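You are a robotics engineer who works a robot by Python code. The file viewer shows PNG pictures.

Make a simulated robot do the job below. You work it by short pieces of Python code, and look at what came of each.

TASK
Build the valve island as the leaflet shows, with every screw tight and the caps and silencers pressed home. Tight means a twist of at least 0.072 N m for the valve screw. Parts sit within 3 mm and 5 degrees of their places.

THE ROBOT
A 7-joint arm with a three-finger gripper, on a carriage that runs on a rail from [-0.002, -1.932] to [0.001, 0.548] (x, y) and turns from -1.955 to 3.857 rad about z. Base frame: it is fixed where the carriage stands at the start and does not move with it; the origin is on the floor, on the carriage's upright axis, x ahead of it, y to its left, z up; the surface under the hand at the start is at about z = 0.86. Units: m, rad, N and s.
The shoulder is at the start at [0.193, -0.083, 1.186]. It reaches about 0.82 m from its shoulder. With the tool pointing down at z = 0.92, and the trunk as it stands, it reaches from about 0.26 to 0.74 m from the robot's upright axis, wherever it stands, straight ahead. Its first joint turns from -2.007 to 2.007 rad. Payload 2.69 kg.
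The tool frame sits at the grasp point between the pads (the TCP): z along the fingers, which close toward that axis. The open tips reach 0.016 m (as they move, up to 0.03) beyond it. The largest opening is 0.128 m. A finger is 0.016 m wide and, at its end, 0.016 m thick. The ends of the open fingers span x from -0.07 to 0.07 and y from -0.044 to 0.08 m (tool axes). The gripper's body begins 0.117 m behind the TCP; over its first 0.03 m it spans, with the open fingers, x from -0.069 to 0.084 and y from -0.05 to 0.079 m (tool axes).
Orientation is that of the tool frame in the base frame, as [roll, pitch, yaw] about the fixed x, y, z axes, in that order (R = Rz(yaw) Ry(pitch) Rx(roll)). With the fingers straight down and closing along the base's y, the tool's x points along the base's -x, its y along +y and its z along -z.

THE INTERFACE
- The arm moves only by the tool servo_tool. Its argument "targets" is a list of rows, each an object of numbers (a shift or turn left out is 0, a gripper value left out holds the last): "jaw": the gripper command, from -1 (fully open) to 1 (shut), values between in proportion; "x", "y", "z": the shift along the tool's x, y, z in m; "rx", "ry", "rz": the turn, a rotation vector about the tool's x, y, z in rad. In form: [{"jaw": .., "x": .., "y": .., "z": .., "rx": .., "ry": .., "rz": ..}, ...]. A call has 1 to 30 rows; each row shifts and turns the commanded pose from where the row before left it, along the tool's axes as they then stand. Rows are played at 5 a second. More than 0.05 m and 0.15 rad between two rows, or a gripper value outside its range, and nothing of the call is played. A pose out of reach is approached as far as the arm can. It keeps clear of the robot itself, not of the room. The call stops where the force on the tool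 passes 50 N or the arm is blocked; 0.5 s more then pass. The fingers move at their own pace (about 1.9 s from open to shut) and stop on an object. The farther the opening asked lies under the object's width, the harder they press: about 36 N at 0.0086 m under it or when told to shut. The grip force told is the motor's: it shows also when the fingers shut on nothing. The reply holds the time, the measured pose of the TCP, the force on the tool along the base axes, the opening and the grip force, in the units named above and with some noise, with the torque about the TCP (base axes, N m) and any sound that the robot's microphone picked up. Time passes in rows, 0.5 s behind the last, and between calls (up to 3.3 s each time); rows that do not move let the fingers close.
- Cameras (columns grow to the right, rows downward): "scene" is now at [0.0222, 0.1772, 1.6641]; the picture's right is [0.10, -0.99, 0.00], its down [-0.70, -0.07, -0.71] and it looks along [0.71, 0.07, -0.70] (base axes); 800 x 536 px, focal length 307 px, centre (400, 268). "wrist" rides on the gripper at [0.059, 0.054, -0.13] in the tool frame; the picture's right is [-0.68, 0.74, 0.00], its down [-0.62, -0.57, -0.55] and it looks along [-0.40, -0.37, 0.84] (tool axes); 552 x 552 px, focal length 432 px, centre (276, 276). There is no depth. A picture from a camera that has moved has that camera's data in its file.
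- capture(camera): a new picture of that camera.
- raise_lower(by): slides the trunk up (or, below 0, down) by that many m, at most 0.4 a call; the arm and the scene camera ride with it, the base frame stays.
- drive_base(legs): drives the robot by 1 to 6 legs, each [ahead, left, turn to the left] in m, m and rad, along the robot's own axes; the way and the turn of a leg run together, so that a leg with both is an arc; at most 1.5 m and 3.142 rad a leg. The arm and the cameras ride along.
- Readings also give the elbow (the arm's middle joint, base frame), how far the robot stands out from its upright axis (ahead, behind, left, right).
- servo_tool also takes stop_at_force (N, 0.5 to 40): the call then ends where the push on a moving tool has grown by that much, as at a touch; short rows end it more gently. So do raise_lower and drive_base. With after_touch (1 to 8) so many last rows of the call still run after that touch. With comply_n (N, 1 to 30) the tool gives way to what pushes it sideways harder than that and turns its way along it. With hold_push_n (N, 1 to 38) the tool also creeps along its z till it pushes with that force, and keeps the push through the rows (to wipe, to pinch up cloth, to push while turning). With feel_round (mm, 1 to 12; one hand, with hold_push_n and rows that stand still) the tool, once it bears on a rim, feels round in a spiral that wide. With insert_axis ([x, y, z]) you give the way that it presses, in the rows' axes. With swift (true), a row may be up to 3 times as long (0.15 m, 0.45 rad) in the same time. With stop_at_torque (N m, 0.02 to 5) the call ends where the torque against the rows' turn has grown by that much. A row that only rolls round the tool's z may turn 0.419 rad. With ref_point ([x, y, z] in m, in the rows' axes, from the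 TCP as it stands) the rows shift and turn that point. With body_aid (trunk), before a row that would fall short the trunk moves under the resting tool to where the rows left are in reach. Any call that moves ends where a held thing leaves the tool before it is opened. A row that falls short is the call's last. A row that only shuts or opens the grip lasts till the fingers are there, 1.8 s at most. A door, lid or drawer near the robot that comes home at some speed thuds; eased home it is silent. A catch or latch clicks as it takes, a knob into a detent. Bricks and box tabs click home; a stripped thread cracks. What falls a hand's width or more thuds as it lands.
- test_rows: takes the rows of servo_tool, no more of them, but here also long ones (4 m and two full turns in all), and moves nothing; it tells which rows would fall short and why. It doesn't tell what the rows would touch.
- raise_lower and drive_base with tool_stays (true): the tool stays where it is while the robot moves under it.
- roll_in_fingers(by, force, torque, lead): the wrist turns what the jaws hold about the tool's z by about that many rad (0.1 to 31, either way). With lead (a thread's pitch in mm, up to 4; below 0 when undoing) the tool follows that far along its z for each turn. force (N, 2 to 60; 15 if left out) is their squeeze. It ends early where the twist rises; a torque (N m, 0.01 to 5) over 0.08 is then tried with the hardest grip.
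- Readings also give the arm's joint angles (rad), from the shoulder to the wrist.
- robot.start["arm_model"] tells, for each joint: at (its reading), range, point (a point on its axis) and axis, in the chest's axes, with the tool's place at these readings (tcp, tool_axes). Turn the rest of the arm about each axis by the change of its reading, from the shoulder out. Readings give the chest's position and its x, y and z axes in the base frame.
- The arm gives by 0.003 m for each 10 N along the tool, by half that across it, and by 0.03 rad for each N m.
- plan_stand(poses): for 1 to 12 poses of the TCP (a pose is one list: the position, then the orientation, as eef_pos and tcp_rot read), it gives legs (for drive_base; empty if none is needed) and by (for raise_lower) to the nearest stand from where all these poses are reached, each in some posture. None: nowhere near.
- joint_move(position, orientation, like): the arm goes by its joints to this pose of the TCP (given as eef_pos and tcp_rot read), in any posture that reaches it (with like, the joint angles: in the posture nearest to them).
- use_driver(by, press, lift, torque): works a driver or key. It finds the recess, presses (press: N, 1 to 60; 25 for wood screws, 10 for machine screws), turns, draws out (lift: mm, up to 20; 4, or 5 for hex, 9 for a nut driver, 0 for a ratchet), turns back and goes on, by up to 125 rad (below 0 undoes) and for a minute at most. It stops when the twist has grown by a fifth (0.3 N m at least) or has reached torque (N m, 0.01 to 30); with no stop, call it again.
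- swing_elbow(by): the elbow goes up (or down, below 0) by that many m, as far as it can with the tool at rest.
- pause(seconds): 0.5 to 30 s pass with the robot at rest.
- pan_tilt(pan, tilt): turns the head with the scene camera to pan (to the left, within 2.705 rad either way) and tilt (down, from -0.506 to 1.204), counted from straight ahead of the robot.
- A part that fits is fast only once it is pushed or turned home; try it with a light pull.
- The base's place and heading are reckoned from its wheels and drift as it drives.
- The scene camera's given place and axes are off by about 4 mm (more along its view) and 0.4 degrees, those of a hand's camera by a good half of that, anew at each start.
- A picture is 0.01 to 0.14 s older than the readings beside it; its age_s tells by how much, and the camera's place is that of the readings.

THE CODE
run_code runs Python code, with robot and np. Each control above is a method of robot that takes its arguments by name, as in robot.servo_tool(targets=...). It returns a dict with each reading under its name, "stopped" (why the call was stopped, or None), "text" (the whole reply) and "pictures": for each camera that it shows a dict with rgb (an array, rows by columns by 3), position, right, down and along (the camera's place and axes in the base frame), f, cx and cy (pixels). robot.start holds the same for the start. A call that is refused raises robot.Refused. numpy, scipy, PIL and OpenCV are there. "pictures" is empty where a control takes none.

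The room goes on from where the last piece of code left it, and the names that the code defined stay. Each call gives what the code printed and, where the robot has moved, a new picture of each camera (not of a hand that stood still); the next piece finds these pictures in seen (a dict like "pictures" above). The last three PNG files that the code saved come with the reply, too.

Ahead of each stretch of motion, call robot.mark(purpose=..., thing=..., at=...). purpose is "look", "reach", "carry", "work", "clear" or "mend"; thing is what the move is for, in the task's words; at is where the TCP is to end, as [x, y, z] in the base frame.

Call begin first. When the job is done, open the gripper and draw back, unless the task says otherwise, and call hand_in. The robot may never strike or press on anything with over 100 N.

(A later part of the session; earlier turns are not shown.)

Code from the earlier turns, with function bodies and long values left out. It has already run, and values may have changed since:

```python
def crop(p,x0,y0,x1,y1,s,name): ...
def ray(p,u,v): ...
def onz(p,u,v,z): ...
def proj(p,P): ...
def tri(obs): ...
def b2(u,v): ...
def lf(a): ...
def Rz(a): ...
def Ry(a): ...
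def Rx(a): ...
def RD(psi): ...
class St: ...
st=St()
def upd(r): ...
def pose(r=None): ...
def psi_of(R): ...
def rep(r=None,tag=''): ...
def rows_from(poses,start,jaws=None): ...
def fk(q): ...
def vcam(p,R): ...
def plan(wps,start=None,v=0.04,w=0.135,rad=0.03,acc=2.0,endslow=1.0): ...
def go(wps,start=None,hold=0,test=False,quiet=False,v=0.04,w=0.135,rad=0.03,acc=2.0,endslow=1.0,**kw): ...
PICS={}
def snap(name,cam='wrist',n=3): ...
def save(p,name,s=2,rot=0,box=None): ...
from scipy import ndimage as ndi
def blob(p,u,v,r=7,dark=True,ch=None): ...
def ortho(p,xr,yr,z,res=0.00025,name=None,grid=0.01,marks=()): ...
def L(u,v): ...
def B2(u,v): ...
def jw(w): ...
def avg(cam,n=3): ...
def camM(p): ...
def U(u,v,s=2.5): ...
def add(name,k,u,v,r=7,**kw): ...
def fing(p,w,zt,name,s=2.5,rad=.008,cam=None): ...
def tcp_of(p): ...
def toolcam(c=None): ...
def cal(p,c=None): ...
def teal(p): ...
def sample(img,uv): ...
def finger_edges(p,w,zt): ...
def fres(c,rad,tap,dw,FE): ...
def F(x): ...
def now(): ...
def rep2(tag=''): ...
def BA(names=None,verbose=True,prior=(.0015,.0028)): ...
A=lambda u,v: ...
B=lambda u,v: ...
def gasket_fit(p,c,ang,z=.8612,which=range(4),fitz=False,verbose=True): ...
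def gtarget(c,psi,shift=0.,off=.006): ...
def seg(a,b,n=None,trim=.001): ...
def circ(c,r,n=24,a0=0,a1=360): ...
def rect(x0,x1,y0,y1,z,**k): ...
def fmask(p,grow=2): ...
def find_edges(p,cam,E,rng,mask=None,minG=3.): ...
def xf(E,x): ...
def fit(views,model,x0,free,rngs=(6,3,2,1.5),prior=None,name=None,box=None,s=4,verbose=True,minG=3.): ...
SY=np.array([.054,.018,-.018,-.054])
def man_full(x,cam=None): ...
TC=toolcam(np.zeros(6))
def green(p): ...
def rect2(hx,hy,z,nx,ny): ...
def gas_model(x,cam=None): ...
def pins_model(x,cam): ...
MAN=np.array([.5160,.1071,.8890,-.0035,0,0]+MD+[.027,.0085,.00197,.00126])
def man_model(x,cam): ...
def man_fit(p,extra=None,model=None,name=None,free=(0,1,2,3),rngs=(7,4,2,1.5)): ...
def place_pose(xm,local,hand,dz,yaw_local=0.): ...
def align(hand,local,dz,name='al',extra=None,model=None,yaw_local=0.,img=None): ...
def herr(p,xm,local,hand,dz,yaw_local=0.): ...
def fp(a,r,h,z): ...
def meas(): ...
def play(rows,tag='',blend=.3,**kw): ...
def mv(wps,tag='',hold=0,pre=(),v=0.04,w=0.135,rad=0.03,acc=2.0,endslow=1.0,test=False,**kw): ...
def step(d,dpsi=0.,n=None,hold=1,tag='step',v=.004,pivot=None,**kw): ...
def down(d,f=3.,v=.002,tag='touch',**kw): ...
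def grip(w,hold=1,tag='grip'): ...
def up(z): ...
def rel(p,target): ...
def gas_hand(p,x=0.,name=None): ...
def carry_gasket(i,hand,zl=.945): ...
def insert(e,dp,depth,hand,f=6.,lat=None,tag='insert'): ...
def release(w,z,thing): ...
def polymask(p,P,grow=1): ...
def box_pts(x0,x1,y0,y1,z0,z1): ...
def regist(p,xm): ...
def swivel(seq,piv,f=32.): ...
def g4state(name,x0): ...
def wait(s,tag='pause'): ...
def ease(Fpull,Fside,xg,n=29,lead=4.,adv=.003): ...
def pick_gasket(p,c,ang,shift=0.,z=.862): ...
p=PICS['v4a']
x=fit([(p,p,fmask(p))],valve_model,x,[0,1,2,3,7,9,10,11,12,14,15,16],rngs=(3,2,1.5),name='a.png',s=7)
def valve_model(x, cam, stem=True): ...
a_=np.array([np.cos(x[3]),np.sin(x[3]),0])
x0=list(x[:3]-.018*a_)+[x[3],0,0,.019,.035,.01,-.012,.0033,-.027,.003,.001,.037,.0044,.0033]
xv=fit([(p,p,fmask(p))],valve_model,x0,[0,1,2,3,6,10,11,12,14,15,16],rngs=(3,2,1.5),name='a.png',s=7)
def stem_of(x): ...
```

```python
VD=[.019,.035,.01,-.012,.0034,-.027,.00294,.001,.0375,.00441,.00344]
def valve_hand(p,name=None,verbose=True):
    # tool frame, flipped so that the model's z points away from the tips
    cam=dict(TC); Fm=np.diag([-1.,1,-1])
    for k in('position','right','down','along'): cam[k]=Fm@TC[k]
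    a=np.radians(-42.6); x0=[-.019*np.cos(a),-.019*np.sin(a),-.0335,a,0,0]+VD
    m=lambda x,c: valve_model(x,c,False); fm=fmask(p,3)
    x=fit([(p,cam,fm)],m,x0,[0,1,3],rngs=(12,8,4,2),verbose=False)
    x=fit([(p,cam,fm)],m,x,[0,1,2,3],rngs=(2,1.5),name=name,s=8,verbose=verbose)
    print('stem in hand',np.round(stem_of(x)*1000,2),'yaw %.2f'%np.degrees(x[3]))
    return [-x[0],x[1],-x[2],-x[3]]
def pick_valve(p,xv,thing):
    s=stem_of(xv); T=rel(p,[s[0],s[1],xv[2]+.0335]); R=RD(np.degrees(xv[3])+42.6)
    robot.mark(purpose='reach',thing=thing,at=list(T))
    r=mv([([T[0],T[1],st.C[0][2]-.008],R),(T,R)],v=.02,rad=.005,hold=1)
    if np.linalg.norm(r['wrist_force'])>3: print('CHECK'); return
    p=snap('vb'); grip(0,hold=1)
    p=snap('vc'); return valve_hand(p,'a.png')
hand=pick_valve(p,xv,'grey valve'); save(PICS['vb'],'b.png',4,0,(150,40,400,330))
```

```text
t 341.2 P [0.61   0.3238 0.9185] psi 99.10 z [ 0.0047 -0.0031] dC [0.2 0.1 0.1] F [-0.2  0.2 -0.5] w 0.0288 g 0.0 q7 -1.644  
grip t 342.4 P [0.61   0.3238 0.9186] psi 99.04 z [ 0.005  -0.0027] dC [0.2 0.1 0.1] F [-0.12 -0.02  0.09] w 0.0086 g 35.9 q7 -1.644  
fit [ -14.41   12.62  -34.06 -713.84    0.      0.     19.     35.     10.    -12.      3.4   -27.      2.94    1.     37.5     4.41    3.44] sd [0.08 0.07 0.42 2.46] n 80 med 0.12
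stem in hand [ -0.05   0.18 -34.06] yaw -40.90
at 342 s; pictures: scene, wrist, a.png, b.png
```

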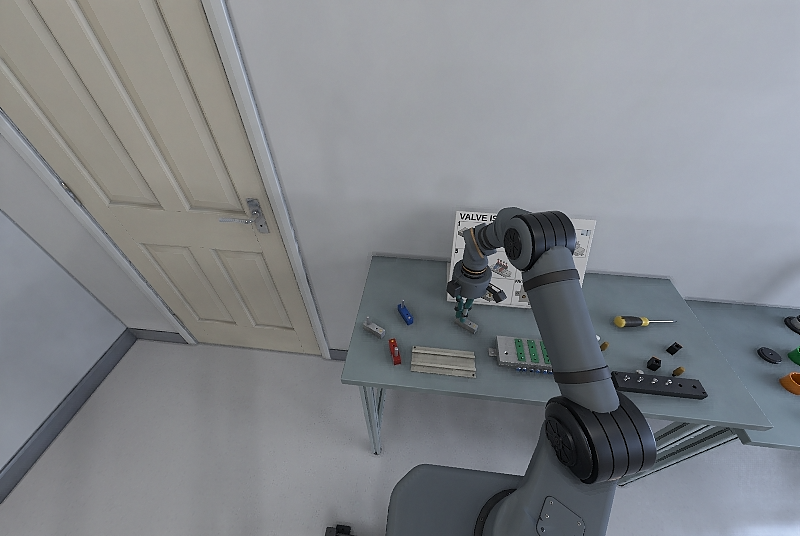

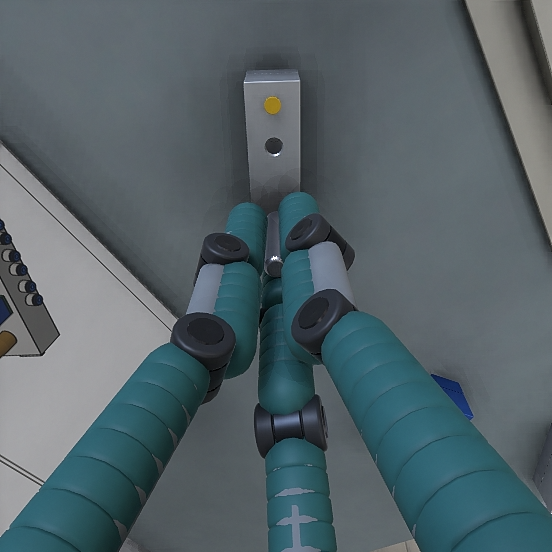

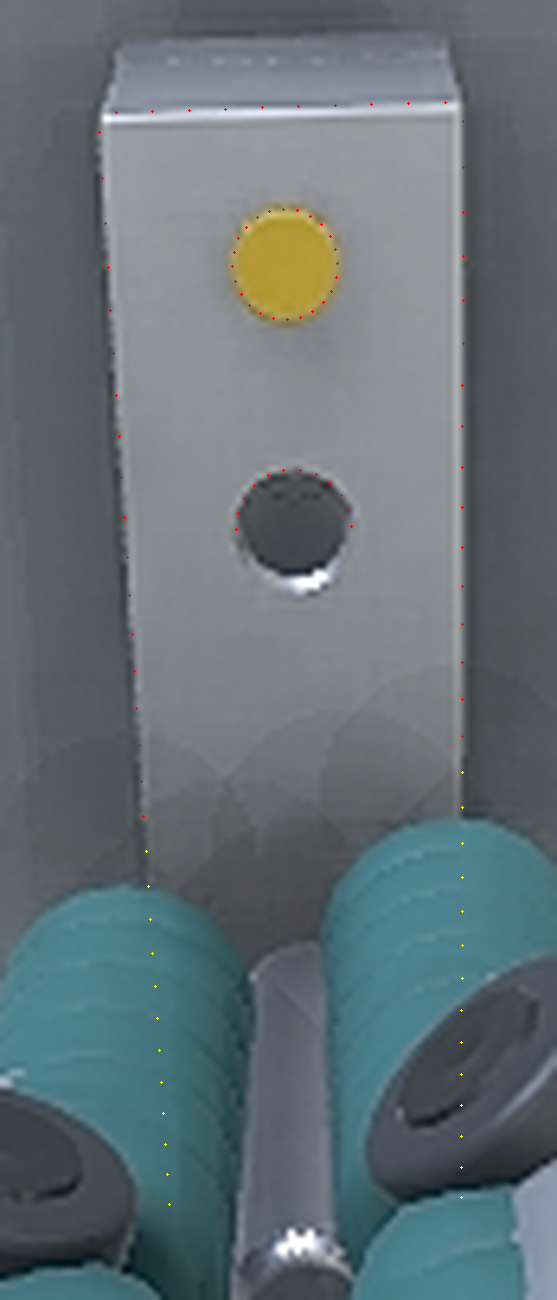

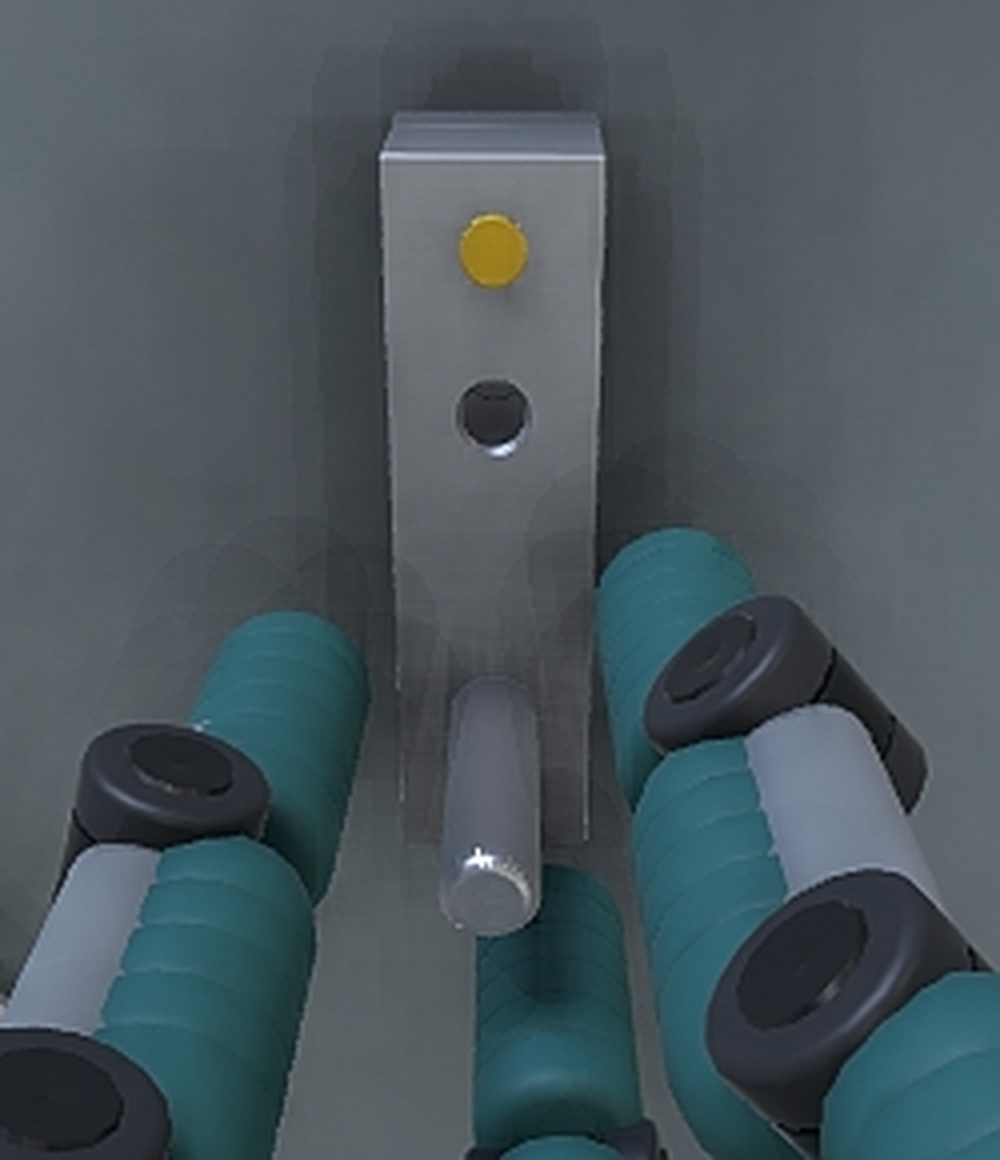

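```python
PLACED=dict(valve=[],coil=[],cap=[])
def man_pts(P,xm=None): return xf(np.hstack([np.array(P,float),np.zeros((len(P),3))]),MAN if xm is None else xm)[:,:3]
def placed_mask(p):
    m=np.zeros((552,552),bool)
    for i in PLACED['valve']:
        y=SY[i]; m|=polymask(p,man_pts(box_pts(-.035,.035,y-.01,y+.01,0,.028)),4)|polymask(p,man_pts(box_pts(.0145,.0235,y-.0045,y+.0045,.028,.066)),4)
    for i in PLACED['coil']:
        y=SY[i]; m|=polymask(p,man_pts(box_pts(.007,.038,y-.01,y+.01,.028,.072)),4)
    return m
def held_valve_mask(p,hand):
    R=Rz(np.degrees(hand[3])); B=box_pts(-.035,.035,-.01,.01,0,.026)@R.T+hand[:3]; return polymask(TC,B,3)
HV=.0257
def carry_valve(i,hand,thing,via=(),zl=.978):
    P,R=place_pose(MAN,(0,SY[i]),hand,.0085+.003+HV)
    robot.mark(purpose='carry',thing=thing,at=[P[0],P[1],P[2]-.0095])
    mv([(up(zl),st.C[1])]+list(via)+[([P[0],P[1],zl],R),(P,R)],rad=.02,hold=2,endslow=1.5)
    p=snap('hv%d'%i); hand=valve_hand(p); xm=man_fit(p,placed_mask(p)|held_valve_mask(p,hand),name='a.png'); return p,xm,hand,herr(p,xm,(0,SY[i]),hand,.0085+.001+HV)
p,xm,hand,(e,dp)=carry_valve(3,hand,'grey valve')
```

```text
t 345.3 P [0.5336 0.0524 0.9616] psi 40.47 z [-0.0013 -0.0038] dC [-0.6 -0.3  0.5] F [-0.07 -0.16 -0.86] w 0.0086 g 35.6 q7 -1.159  
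fit [ -14.26   12.34  -34.93 -725.      0.      0.     19.     35.     10.    -12.      3.4   -27.      2.94    1.     37.5     4.41    3.44] sd [0.1  0.08 0.52 2.92] n 80 med 0.17
stem in hand [ -0.04  -0.26 -34.93] yaw -41.54
fit [515.86 106.45 888.82  -2.61   0.     0.    42.   115.     2.63  12.    36.   -15.2   94.     4.5   27.     8.5    1.97   1.26] sd [0.04 0.05 0.13 0.58] n 138 med 0.21
err mm [ 0.8788  0.6907 -2.3868] dpsi 0.93 tilt [-0.0013 -0.0044]
at 345 s; pictures: scene, wrist, a.png
```

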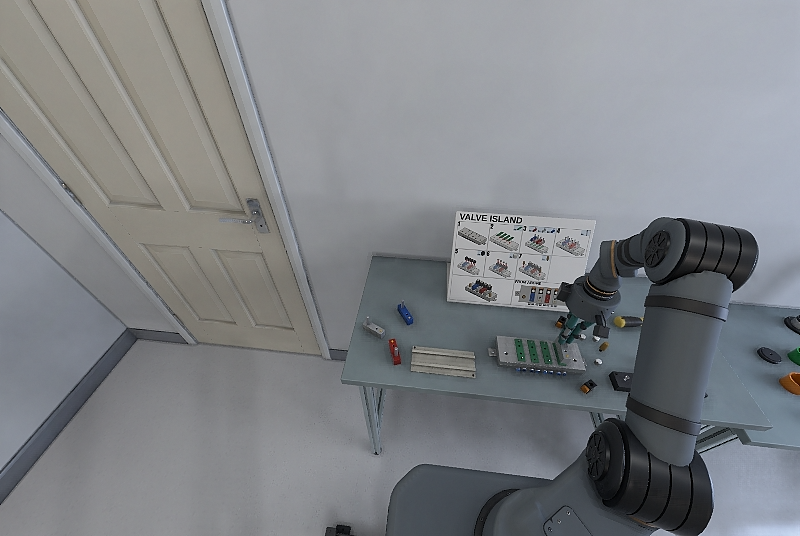

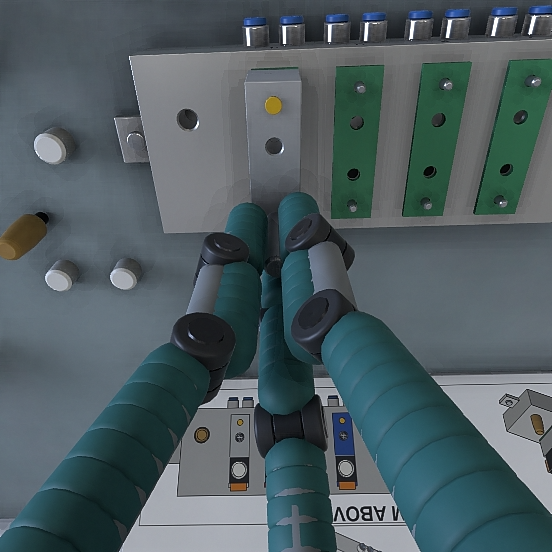

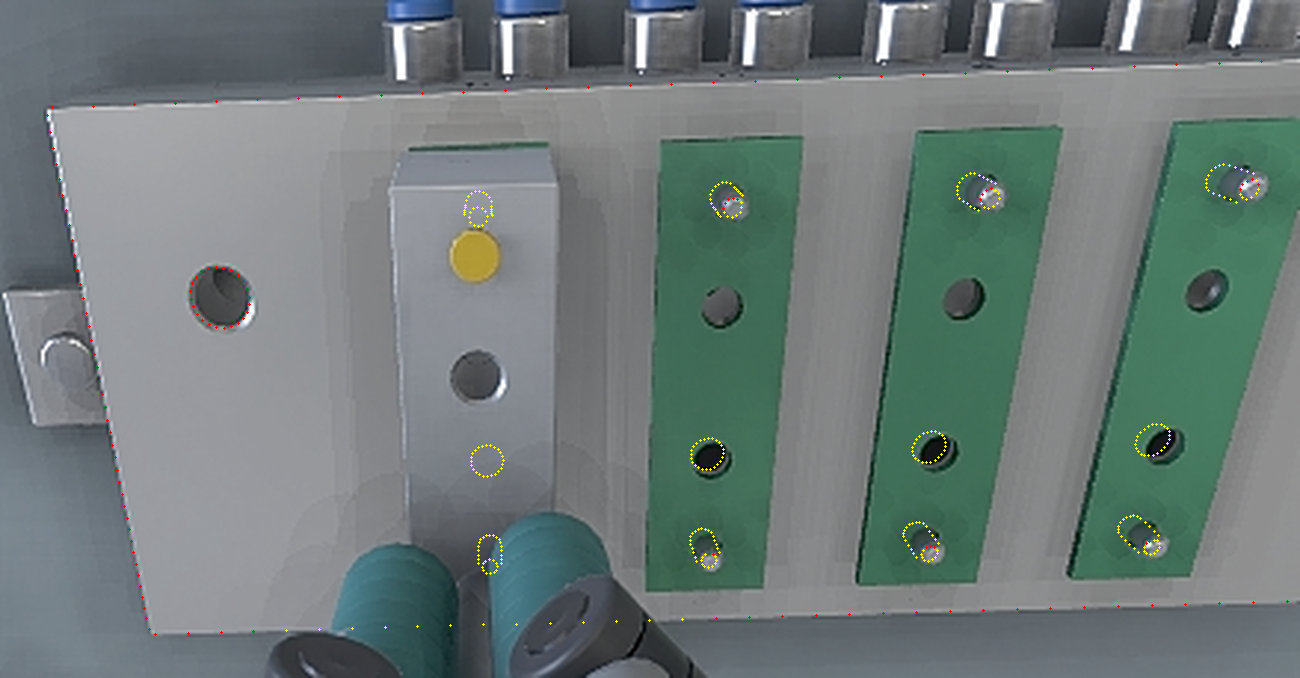

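```python
STEM0=np.array([.00005,.00015])
def valve_hand2(p,z):
    uv=proj(TC,np.array([.046*np.cos(np.radians(42.6)),.046*np.sin(np.radians(42.6)),z-.001])); b=blob(p,uv[0]-.5,uv[1]-.5,16,ch=(.5,.5,-1),dark=False)
    for it in range(2): b=blob(p,b[0]-.5,b[1]-.5,13,ch=(.5,.5,-1),dark=False)
    B=onz(TC,*b[:2],z-.0008); d=B[:2]-STEM0; L=np.linalg.norm(d); d/=L; c=STEM0+.019*d
    print('button dist %.2f yaw %.2f dia %.1f'%(L*1000,np.degrees(np.arctan2(d[1],d[0])),b[2])); return [c[0],c[1],z,np.arctan2(d[1],d[0])]
valve_hand2(PICS['vc'],.0341); hand=valve_hand2(p,.0341); e,dp=herr(p,xm,(0,SY[3]),hand,.0085+.001+HV)
r=insert(e,dp,.010,hand,f=6.)
p=snap('hvb'); xm=man_fit(p,placed_mask(p)|held_valve_mask(p,hand)); valve_hand2(p,.0341); herr(p,xm,(0,SY[3]),hand,.002+HV); save(p,'a.png',5,0,(150,30,400,260))
```

```text
button dist 46.00 yaw 40.96 dia 17.6
button dist 45.94 yaw 41.34 dia 17.5
err mm [ 1.1475  0.4474 -3.2162] dpsi 0.74 tilt [-0.0013 -0.0044]
insert t 347.2 P [0.5338 0.053  0.9513] psi 41.31 z [0.0001 0.    ] dC [-1.3 -0.2 -0.1] F [ 0.9 -0.5  0.9] w 0.0086 g 36.0 q7 -1.173 STOP: stopped in row 5: the force on the tool changed by as much as was asked; the commanded pose now lies on the row's line, as far along as the tool got 
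fit [515.18 105.73 889.23  -3.93   0.     0.    42.   115.     2.63  12.    36.   -15.2   94.     4.5   27.     8.5    1.97   1.26] sd [0.05 0.06 0.17 0.61] n 132 med 0.24
button dist 45.95 yaw 41.41 dia 17.5
err mm [ 0.0486 -0.2591 -0.0472] dpsi -0.20 tilt [0.0012 0.0003]
at 347 s; pictures: scene, wrist, a.png
```

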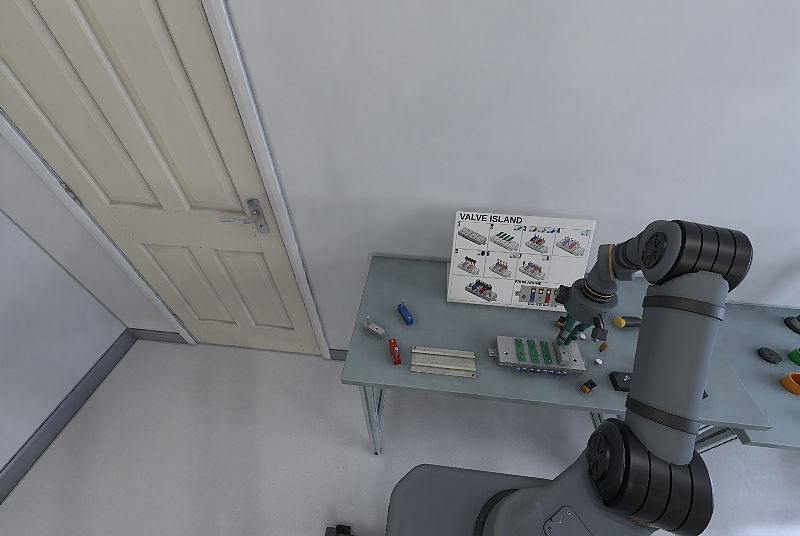

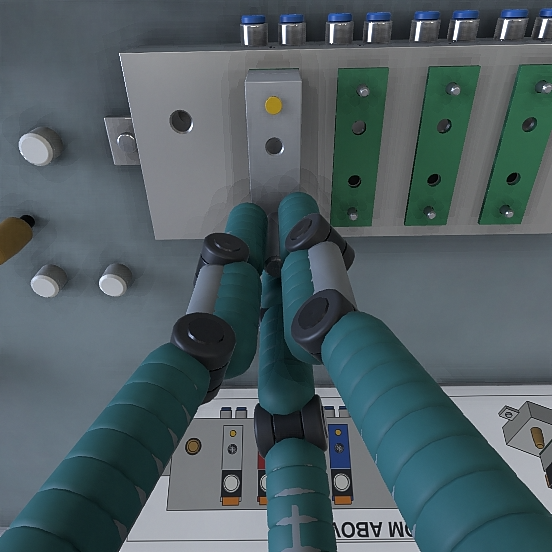

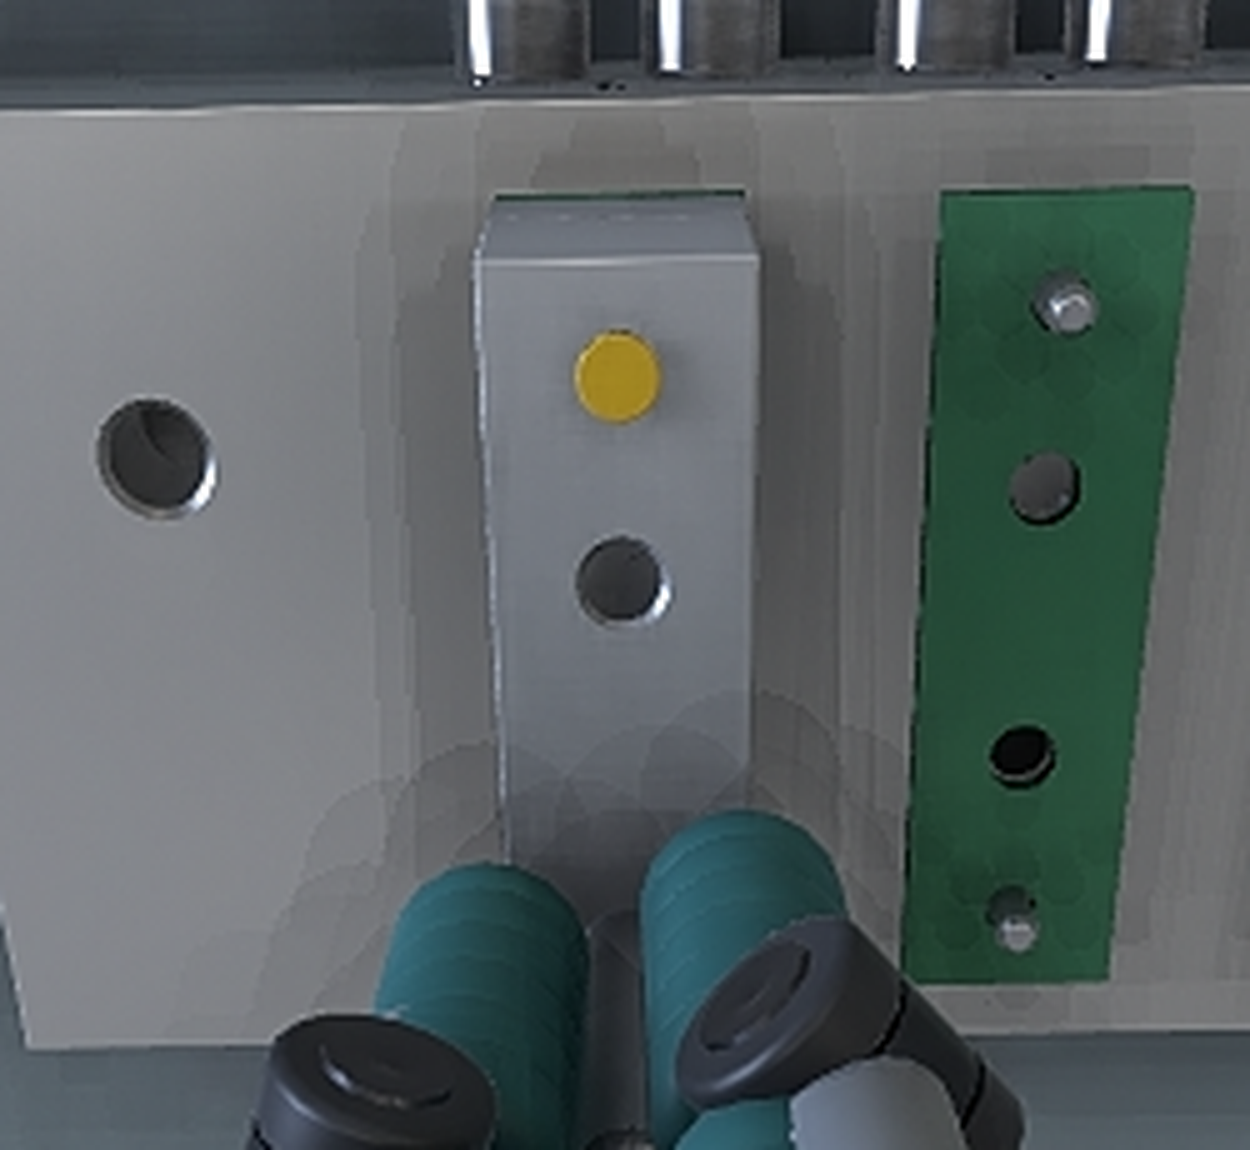

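```python
def to_valve(stem,head,thing,x_guess=None):
    R=RD(head+42.6); robot.mark(purpose='reach',thing=thing,at=[stem[0],stem[1],.919])
    mv([([stem[0],stem[1],.995],R,jw(.028)),([stem[0],stem[1],.965],R)],acc=1.5,hold=1)
    p=snap('va'); a=np.radians(head)
    # start from the button
    uv=proj(p,[stem[0]-.046*np.cos(a),stem[1]-.046*np.sin(a),.8865]); A=p['rgb'].astype(float); yl=((A[...,0]+A[...,1])/2-A[...,2]>55)&(A[...,1]>.6*A[...,0]); lab,n=ndi.label(ndi.binary_opening(yl))
    cs=np.array(ndi.center_of_mass(yl,lab,range(1,n+1)))[:,::-1]; j=np.argmin(np.linalg.norm(cs-uv,axis=1)); B=onz(p,*(cs[j]+.5),.8865); print('button',B,'px off',cs[j]-uv)
    x0=[B[0]+.027*np.cos(a),B[1]+.027*np.sin(a),.8855,a,0,0]+VD
    x=fit([(p,p,fmask(p))],valve_model,x0,[0,1,3],rngs=(8,5,3,2),verbose=False)
    x=fit([(p,p,fmask(p))],valve_model,x,[0,1,2,3],rngs=(2,1.5),name='a.png',s=6); print('stem',stem_of(x),'head',np.degrees(x[3])); return p,x
PLACED['valve'].append(3)
release(.022,.99,'grey valve')
p,xv=to_valve((.4628,.5103),-160,'red valve')
```

```text
release t 348.5 P [0.5328 0.0538 0.9894] psi 41.25 z [ 0.0013 -0.0003] dC [-1.6  0.4 -0.4] F [ 0.6 -0.2  0.4] w 0.0225 g 0.1 q7 -1.211  
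 t 353.4 P [0.4632 0.5094 0.9654] psi -117.74 z [-0.0051 -0.0061] dC [ 0.3 -0.6  0.3] F [-0.5 -0.6 -0.2] w 0.028 g 0.0 q7 2.665  
button [0.5051 0.5261 0.8865] px off [-1.2573  1.7575]
fit [  479.7    516.57   885.08 -2784.6      0.       0.      19.      35.      10.     -12.       3.4    -27.       2.94     1.      37.5      4.41
     3.44] sd [0.1  0.04 0.32 1.61] n 158 med 0.29
stem [0.4619 0.5099 0.8851] head -159.54569121063565
at 353 s; pictures: scene, wrist, a.png
```

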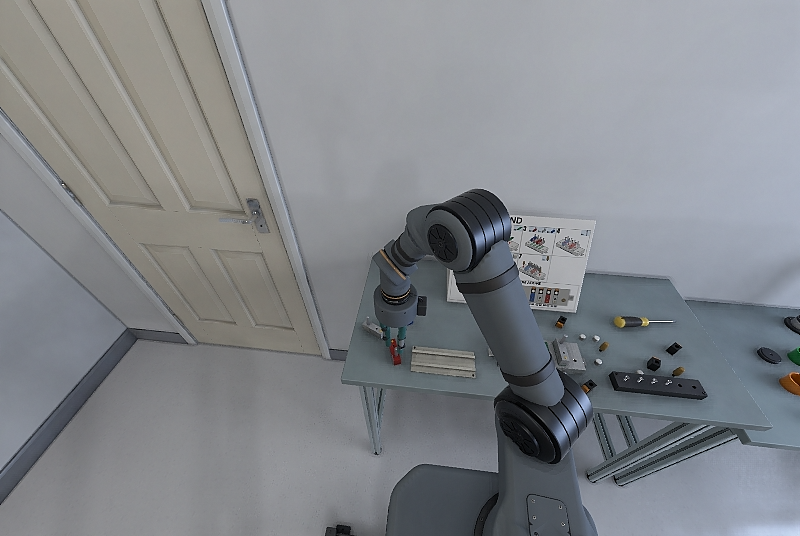

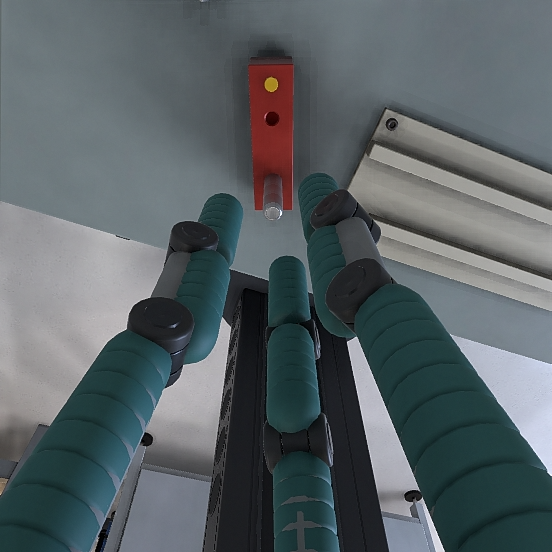

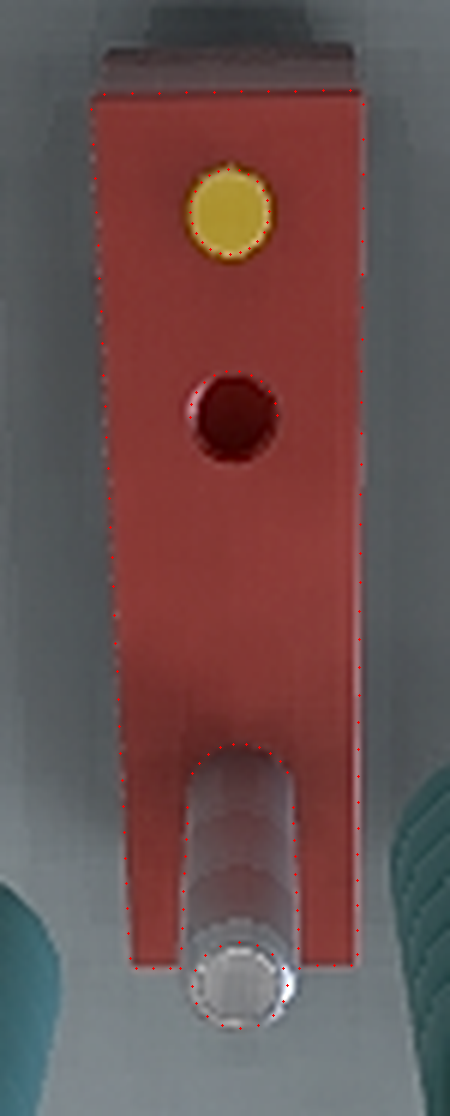

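```python
def carry_valve(i,hand,thing,zl=.985):
    P,R=place_pose(MAN,(0,SY[i]),hand,.0085+.003+HV); z=hand[2]
    robot.mark(purpose='carry',thing=thing,at=[P[0],P[1],P[2]-.0095])
    mv([(up(zl),st.C[1]),([P[0],P[1]+.04,zl],R),([P[0],P[1],zl],R),(P,R)],rad=.02,hold=2,endslow=1.5)
    p=snap('hv%d'%i); hand=valve_hand2(p,z); xm=man_fit(p,placed_mask(p)|held_valve_mask(p,hand),name='a.png'); return p,xm,hand,herr(p,xm,(0,SY[i]),hand,.0085+.001+HV)
def pick_valve(p,xv,thing):
    s=stem_of(xv); T=rel(p,[s[0],s[1],xv[2]+.0338]); R=RD(np.degrees(xv[3])+42.6)
    robot.mark(purpose='reach',thing=thing,at=list(T))
    r=mv([([T[0],T[1],st.C[0][2]-.008],R),(T,R)],v=.02,rad=.005,hold=1)
    if np.linalg.norm(r['wrist_force'])>3: print('CHECK'); return
    p=snap('vb'); x=fit([(p,p,fmask(p,3))],lambda x,c:valve_model(x,c,False),xv,[0,1,3],rngs=(8,4,2),verbose=False)
    if np.linalg.norm(stem_of(x)[:2]-tcp_of(p)[0][:2])>.004: print('CHECK off',stem_of(x),tcp_of(p)[0]); return
    grip(0,hold=1)
    p=snap('vc'); h=valve_hand(p); h2=valve_hand2(p,h[2]); return h2
hand=pick_valve(p,xv,'red valve')
if hand and .007<st.r['gripper_width']<.010:
    p,xm,hand,(e,dp)=carry_valve(2,hand,'red valve')
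```

```text
t 354.7 P [0.4636 0.511  0.9189] psi -117.17 z [-0.0041 -0.0054] dC [1.4 0.2 0.3] F [0.  0.7 0.2] w 0.028 g 0.0 q7 2.702  
grip t 355.9 P [0.4629 0.5117 0.9185] psi -117.16 z [-0.004  -0.0004] dC [ 0.5  0.6 -0.1] F [ 0.24 -0.16 -0.08] w 0.0085 g 35.4 q7 2.695  
fit [ -14.24   13.15  -32.14 -735.04    0.      0.     19.     35.     10.    -12.      3.4   -27.      2.94    1.     37.5     4.41    3.44] sd [0.08 0.12 0.58 3.19] n 80 med 0.20
stem in hand [ -0.14   0.41 -32.14] yaw -42.11
button dist 46.20 yaw 42.19 dia 17.6
 t 361.8 P [0.5348 0.0883 0.9591] psi 41.94 z [-0.001   0.0015] dC [ 0.1 -0.4  0.1] F [ 0.1   0.06 -1.06] w 0.0085 g 35.5 q7 -1.105  
button dist 46.34 yaw 42.22 dia 17.8
fit [515.64 105.57 889.75  -2.84   0.     0.    42.   115.     2.63  12.    36.   -15.2   94.     4.5   27.     8.5    1.97   1.26] sd [0.04 0.05 0.1  0.43] n 169 med 0.22
err mm [-0.4745  0.482  -2.8496] dpsi 0.09 tilt [-0.001   0.0004]
at 362 s; pictures: scene, wrist, a.png
```

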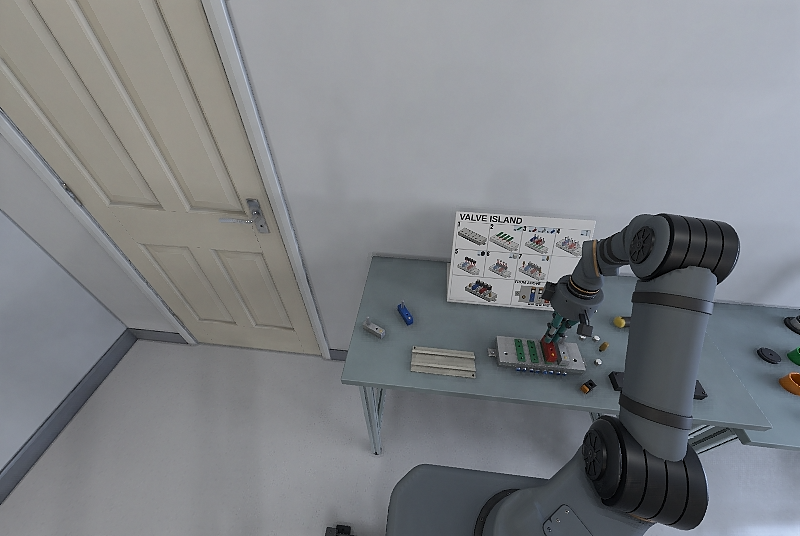

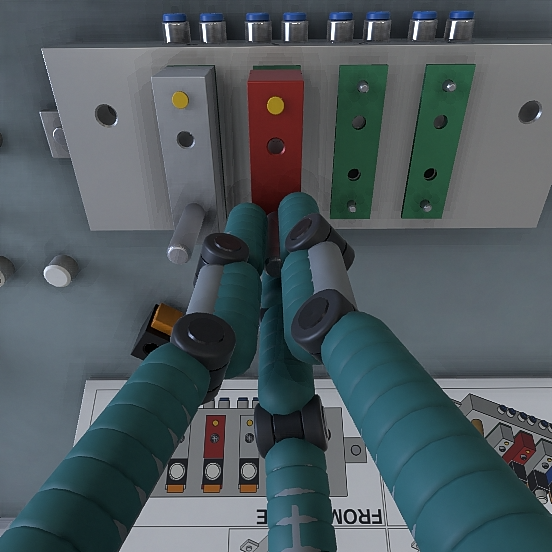

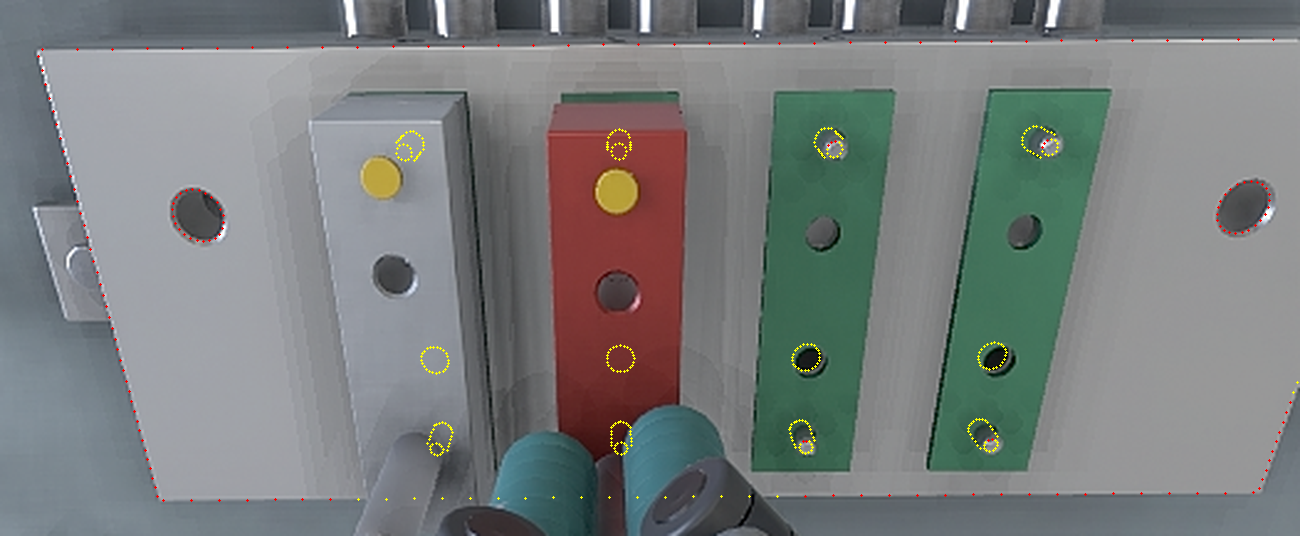

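```python
def valve_hand3(p):
    z=.0338; uv=proj(TC,np.array([.046*np.cos(np.radians(42.6)),.046*np.sin(np.radians(42.6)),z-.001])); b=blob(p,uv[0]-.5,uv[1]-.5,16,ch=(0,1,-1),dark=False)
    for it in range(2): b=blob(p,b[0]-.5,b[1]-.5,13,ch=(0,1,-1),dark=False)
    zs=np.linspace(.028,.040,121); L=[np.linalg.norm(onz(TC,*b[:2],z-.0008)[:2]-STEM0) for z in zs]; z=zs[np.argmin(np.abs(np.array(L)-.04597))]
    d=onz(TC,*b[:2],z-.0008)[:2]-STEM0; d/=np.linalg.norm(d); c=STEM0+.019*d
    print('z %.4f yaw %.2f'%(z,np.degrees(np.arctan2(d[1],d[0])))); return [c[0],c[1],z,np.arctan2(d[1],d[0])]
valve_hand2=lambda p,z=None: valve_hand3(p)
hand=valve_hand3(p); e,dp=herr(p,xm,(0,SY[2]),hand,.0085+.001+HV)
def seat_valve(i,e,dp,hand):
    r=insert(e,dp,.010,hand,f=6.)
    p=snap('hvb'); xm=man_fit(p,placed_mask(p)|held_valve_mask(p,hand)); h=valve_hand3(p); e,dp=herr(p,xm,(0,SY[i]),h,.002+HV); save(p,'b.png',5,0,(150,30,400,260))
    return abs(e[2])<.0015
ok=seat_valve(2,e,dp,hand)
if ok:
    PLACED['valve'].append(2); release(.020,.99,'red valve')
    p,xv=to_valve((.5578,.6075),66,'grey valve')
```

```text
z 0.0339 yaw 42.24
err mm [-0.4727  0.4768 -1.0895] dpsi 0.10 tilt [-0.001   0.0004]
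insert t 363.6 P [0.5352 0.0898 0.9504] psi 42.01 z [-0.0001  0.0006] dC [ 0.9  0.7 -0. ] F [-0.2 -0.6  1. ] w 0.0085 g 35.7 q7 -1.093 STOP: stopped in row 5: the force on the tool changed by as much as was asked; the commanded pose now lies on the row's line, as far along as the tool got 
fit [516.47 107.14 889.4   -3.88   0.     0.    42.   115.     2.63  12.    36.   -15.2   94.     4.5   27.     8.5    1.97   1.26] sd [0.03 0.05 0.09 0.44] n 166 med 0.25
z 0.0340 yaw 42.16
err mm [-0.3609 -0.4146 -0.0781] dpsi -0.05 tilt [-0.0004  0.0014]
release t 364.9 P [0.5341 0.0897 0.9908] psi 42.01 z [0.0012 0.0001] dC [-0.1  0.4  0.6] F [ 0.5  0.3 -0.1] w 0.0196 g 0.0 q7 -1.134  
 t 368.9 P [0.559  0.6083 0.9634] psi 108.57 z [-0.0044 -0.0029] dC [ 0.8  0.6 -1.1] F [-0.2  1.   0.1] w 0.0282 g 0.3 q7 -1.454  
button [0.5373 0.5654 0.8865] px off [ 3.1066 -2.483 ]
fit [ 549.35  589.68  885.   1110.05    0.      0.     19.     35.     10.    -12.      3.4   -27.      2.94    1.     37.5     4.41    3.44] sd [0.04 0.07 0.27 1.37] n 145 med 0.16
stem [0.5578 0.6067 0.885 ] head 63.60110429264522
at 369 s; pictures: scene, wrist, b.png, a.png
```

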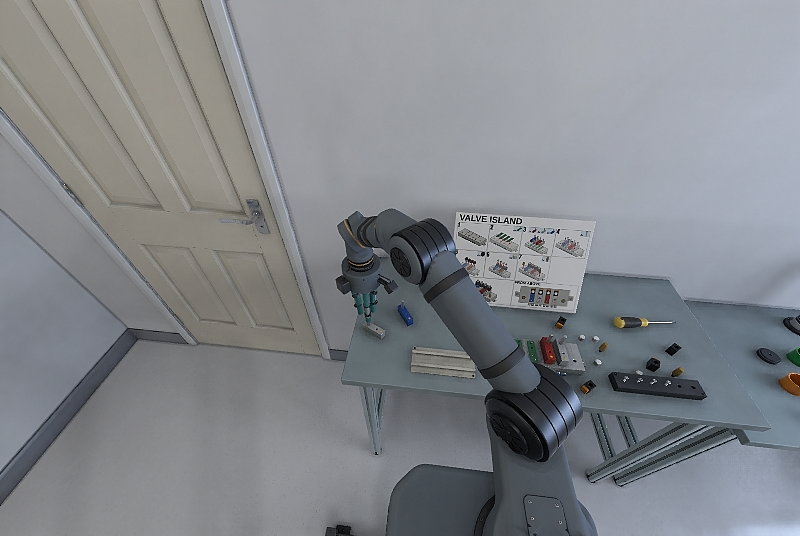

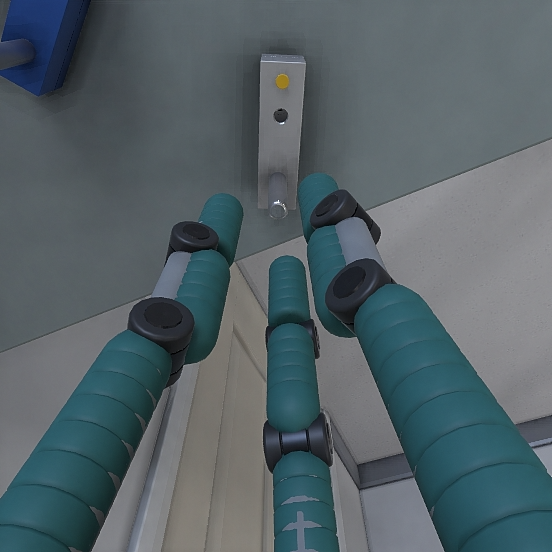

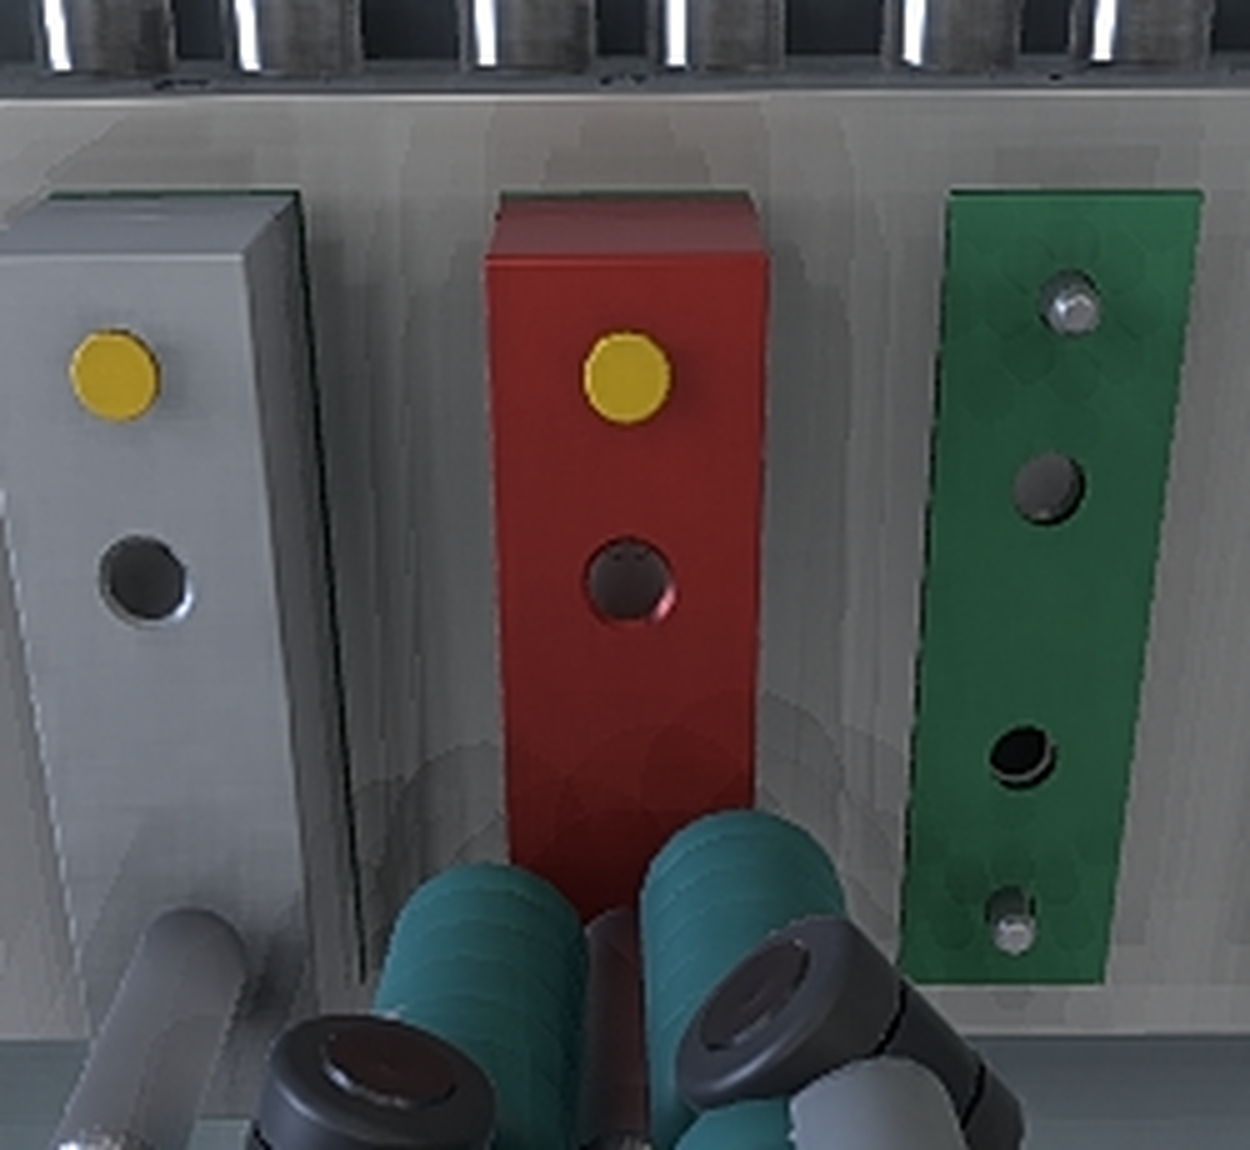

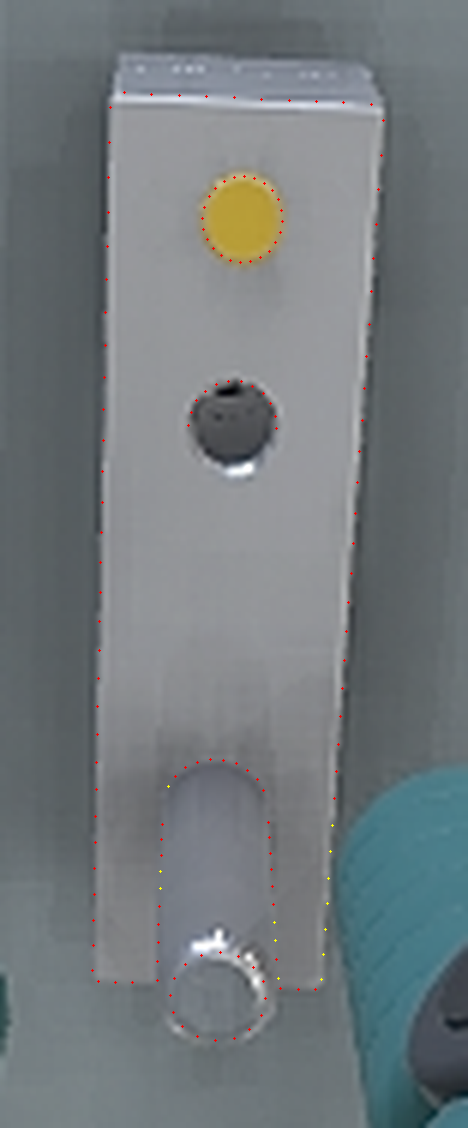

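```python
hand=pick_valve(p,xv,'grey valve'); ok=False
if hand and .007<st.r['gripper_width']<.010:
    p,xm,hand,(e,dp)=carry_valve(1,hand,'grey valve')
    if np.linalg.norm(e[:2])<.0025 and abs(dp)<2: ok=seat_valve(1,e,dp,hand)
if ok:
    PLACED['valve'].append(1); release(.020,.99,'grey valve')
    p,xv=to_valve((.6335,.510),33,'blue valve')
```

```text
t 370.2 P [0.557  0.6072 0.9212] psi 106.07 z [0.0023 0.0038] dC [0.3 0.1 1.2] F [ 1.1 -0.4  0. ] w 0.0282 g 0.0 q7 -1.36  
grip t 371.4 P [0.5571 0.6073 0.9211] psi 106.06 z [0.0022 0.0042] dC [0.3 0.1 0.7] F [0.05 0.1  0.08] w 0.0085 g 35.9 q7 -1.36  
fit [ -14.19   13.03  -34.84 -741.81    0.      0.     19.     35.     10.    -12.      3.4   -27.      2.94    1.     37.5     4.41    3.44] sd [0.07 0.07 0.42 2.2 ] n 80 med 0.08
stem in hand [ -0.18   0.2  -34.84] yaw -42.50
z 0.0354 yaw 42.41
 t 375.5 P [0.5346 0.1256 0.9599] psi 42.22 z [ 0.0013 -0.0055] dC [-0.1  0.5 -1.6] F [ 0.42  0.22 -1.34] w 0.0085 g 35.6 q7 -0.991  
z 0.0354 yaw 42.50
fit [514.83 108.14 889.96  -2.     0.     0.    42.   115.     2.63  12.    36.   -15.2   94.     4.5   27.     8.5    1.97   1.26] sd [0.03 0.03 0.06 0.42] n 159 med 0.16
err mm [-1.2516  0.5907 -0.0103] dpsi 0.20 tilt [ 0.0011 -0.0048]
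insert t 376.9 P [0.5337 0.1259 0.9522] psi 42.24 z [ 0.0015 -0.0042] dC [0.3 0.1 0.7] F [ 0.1 -0.1  3. ] w 0.0085 g 35.9 q7 -0.984  
fit [514.96 108.41 889.81  -2.68   0.     0.    42.   115.     2.63  12.    36.   -15.2   94.     4.5   27.     8.5    1.97   1.26] sd [0.04 0.04 0.07 0.55] n 153 med 0.24
z 0.0354 yaw 42.53
err mm [0.2308 0.1394 0.3155] dpsi 0.16 tilt [ 0.0015 -0.0037]
release t 378.8 P [0.5339 0.1251 0.9882] psi 42.23 z [ 0.0013 -0.0057] dC [ 0.3 -0.5 -1.3] F [ 0.1 -0.3  0.5] w 0.0198 g 0.0 q7 -1.025  
 t 381.8 P [0.6329 0.5105 0.9654] psi 75.73 z [-0.001   0.0022] dC [-0.4  0.3  0.3] F [ 0.4 -0.3 -0.4] w 0.0272 g 0.0 q7 -1.131  
button [0.5953 0.4858 0.8865] px off [0.6121 1.4775]
fit [617.69 500.76 886.54 592.01   0.     0.    19.    35.    10.   -12.     3.4  -27.     2.94   1.    37.5    4.41   3.44] sd [0.07 0.05 0.27 1.42] n 150 med 0.20
stem [0.6335 0.5114 0.8865] head 33.91962336755243
at 382 s; pictures: scene, wrist, b.png, a.png
```

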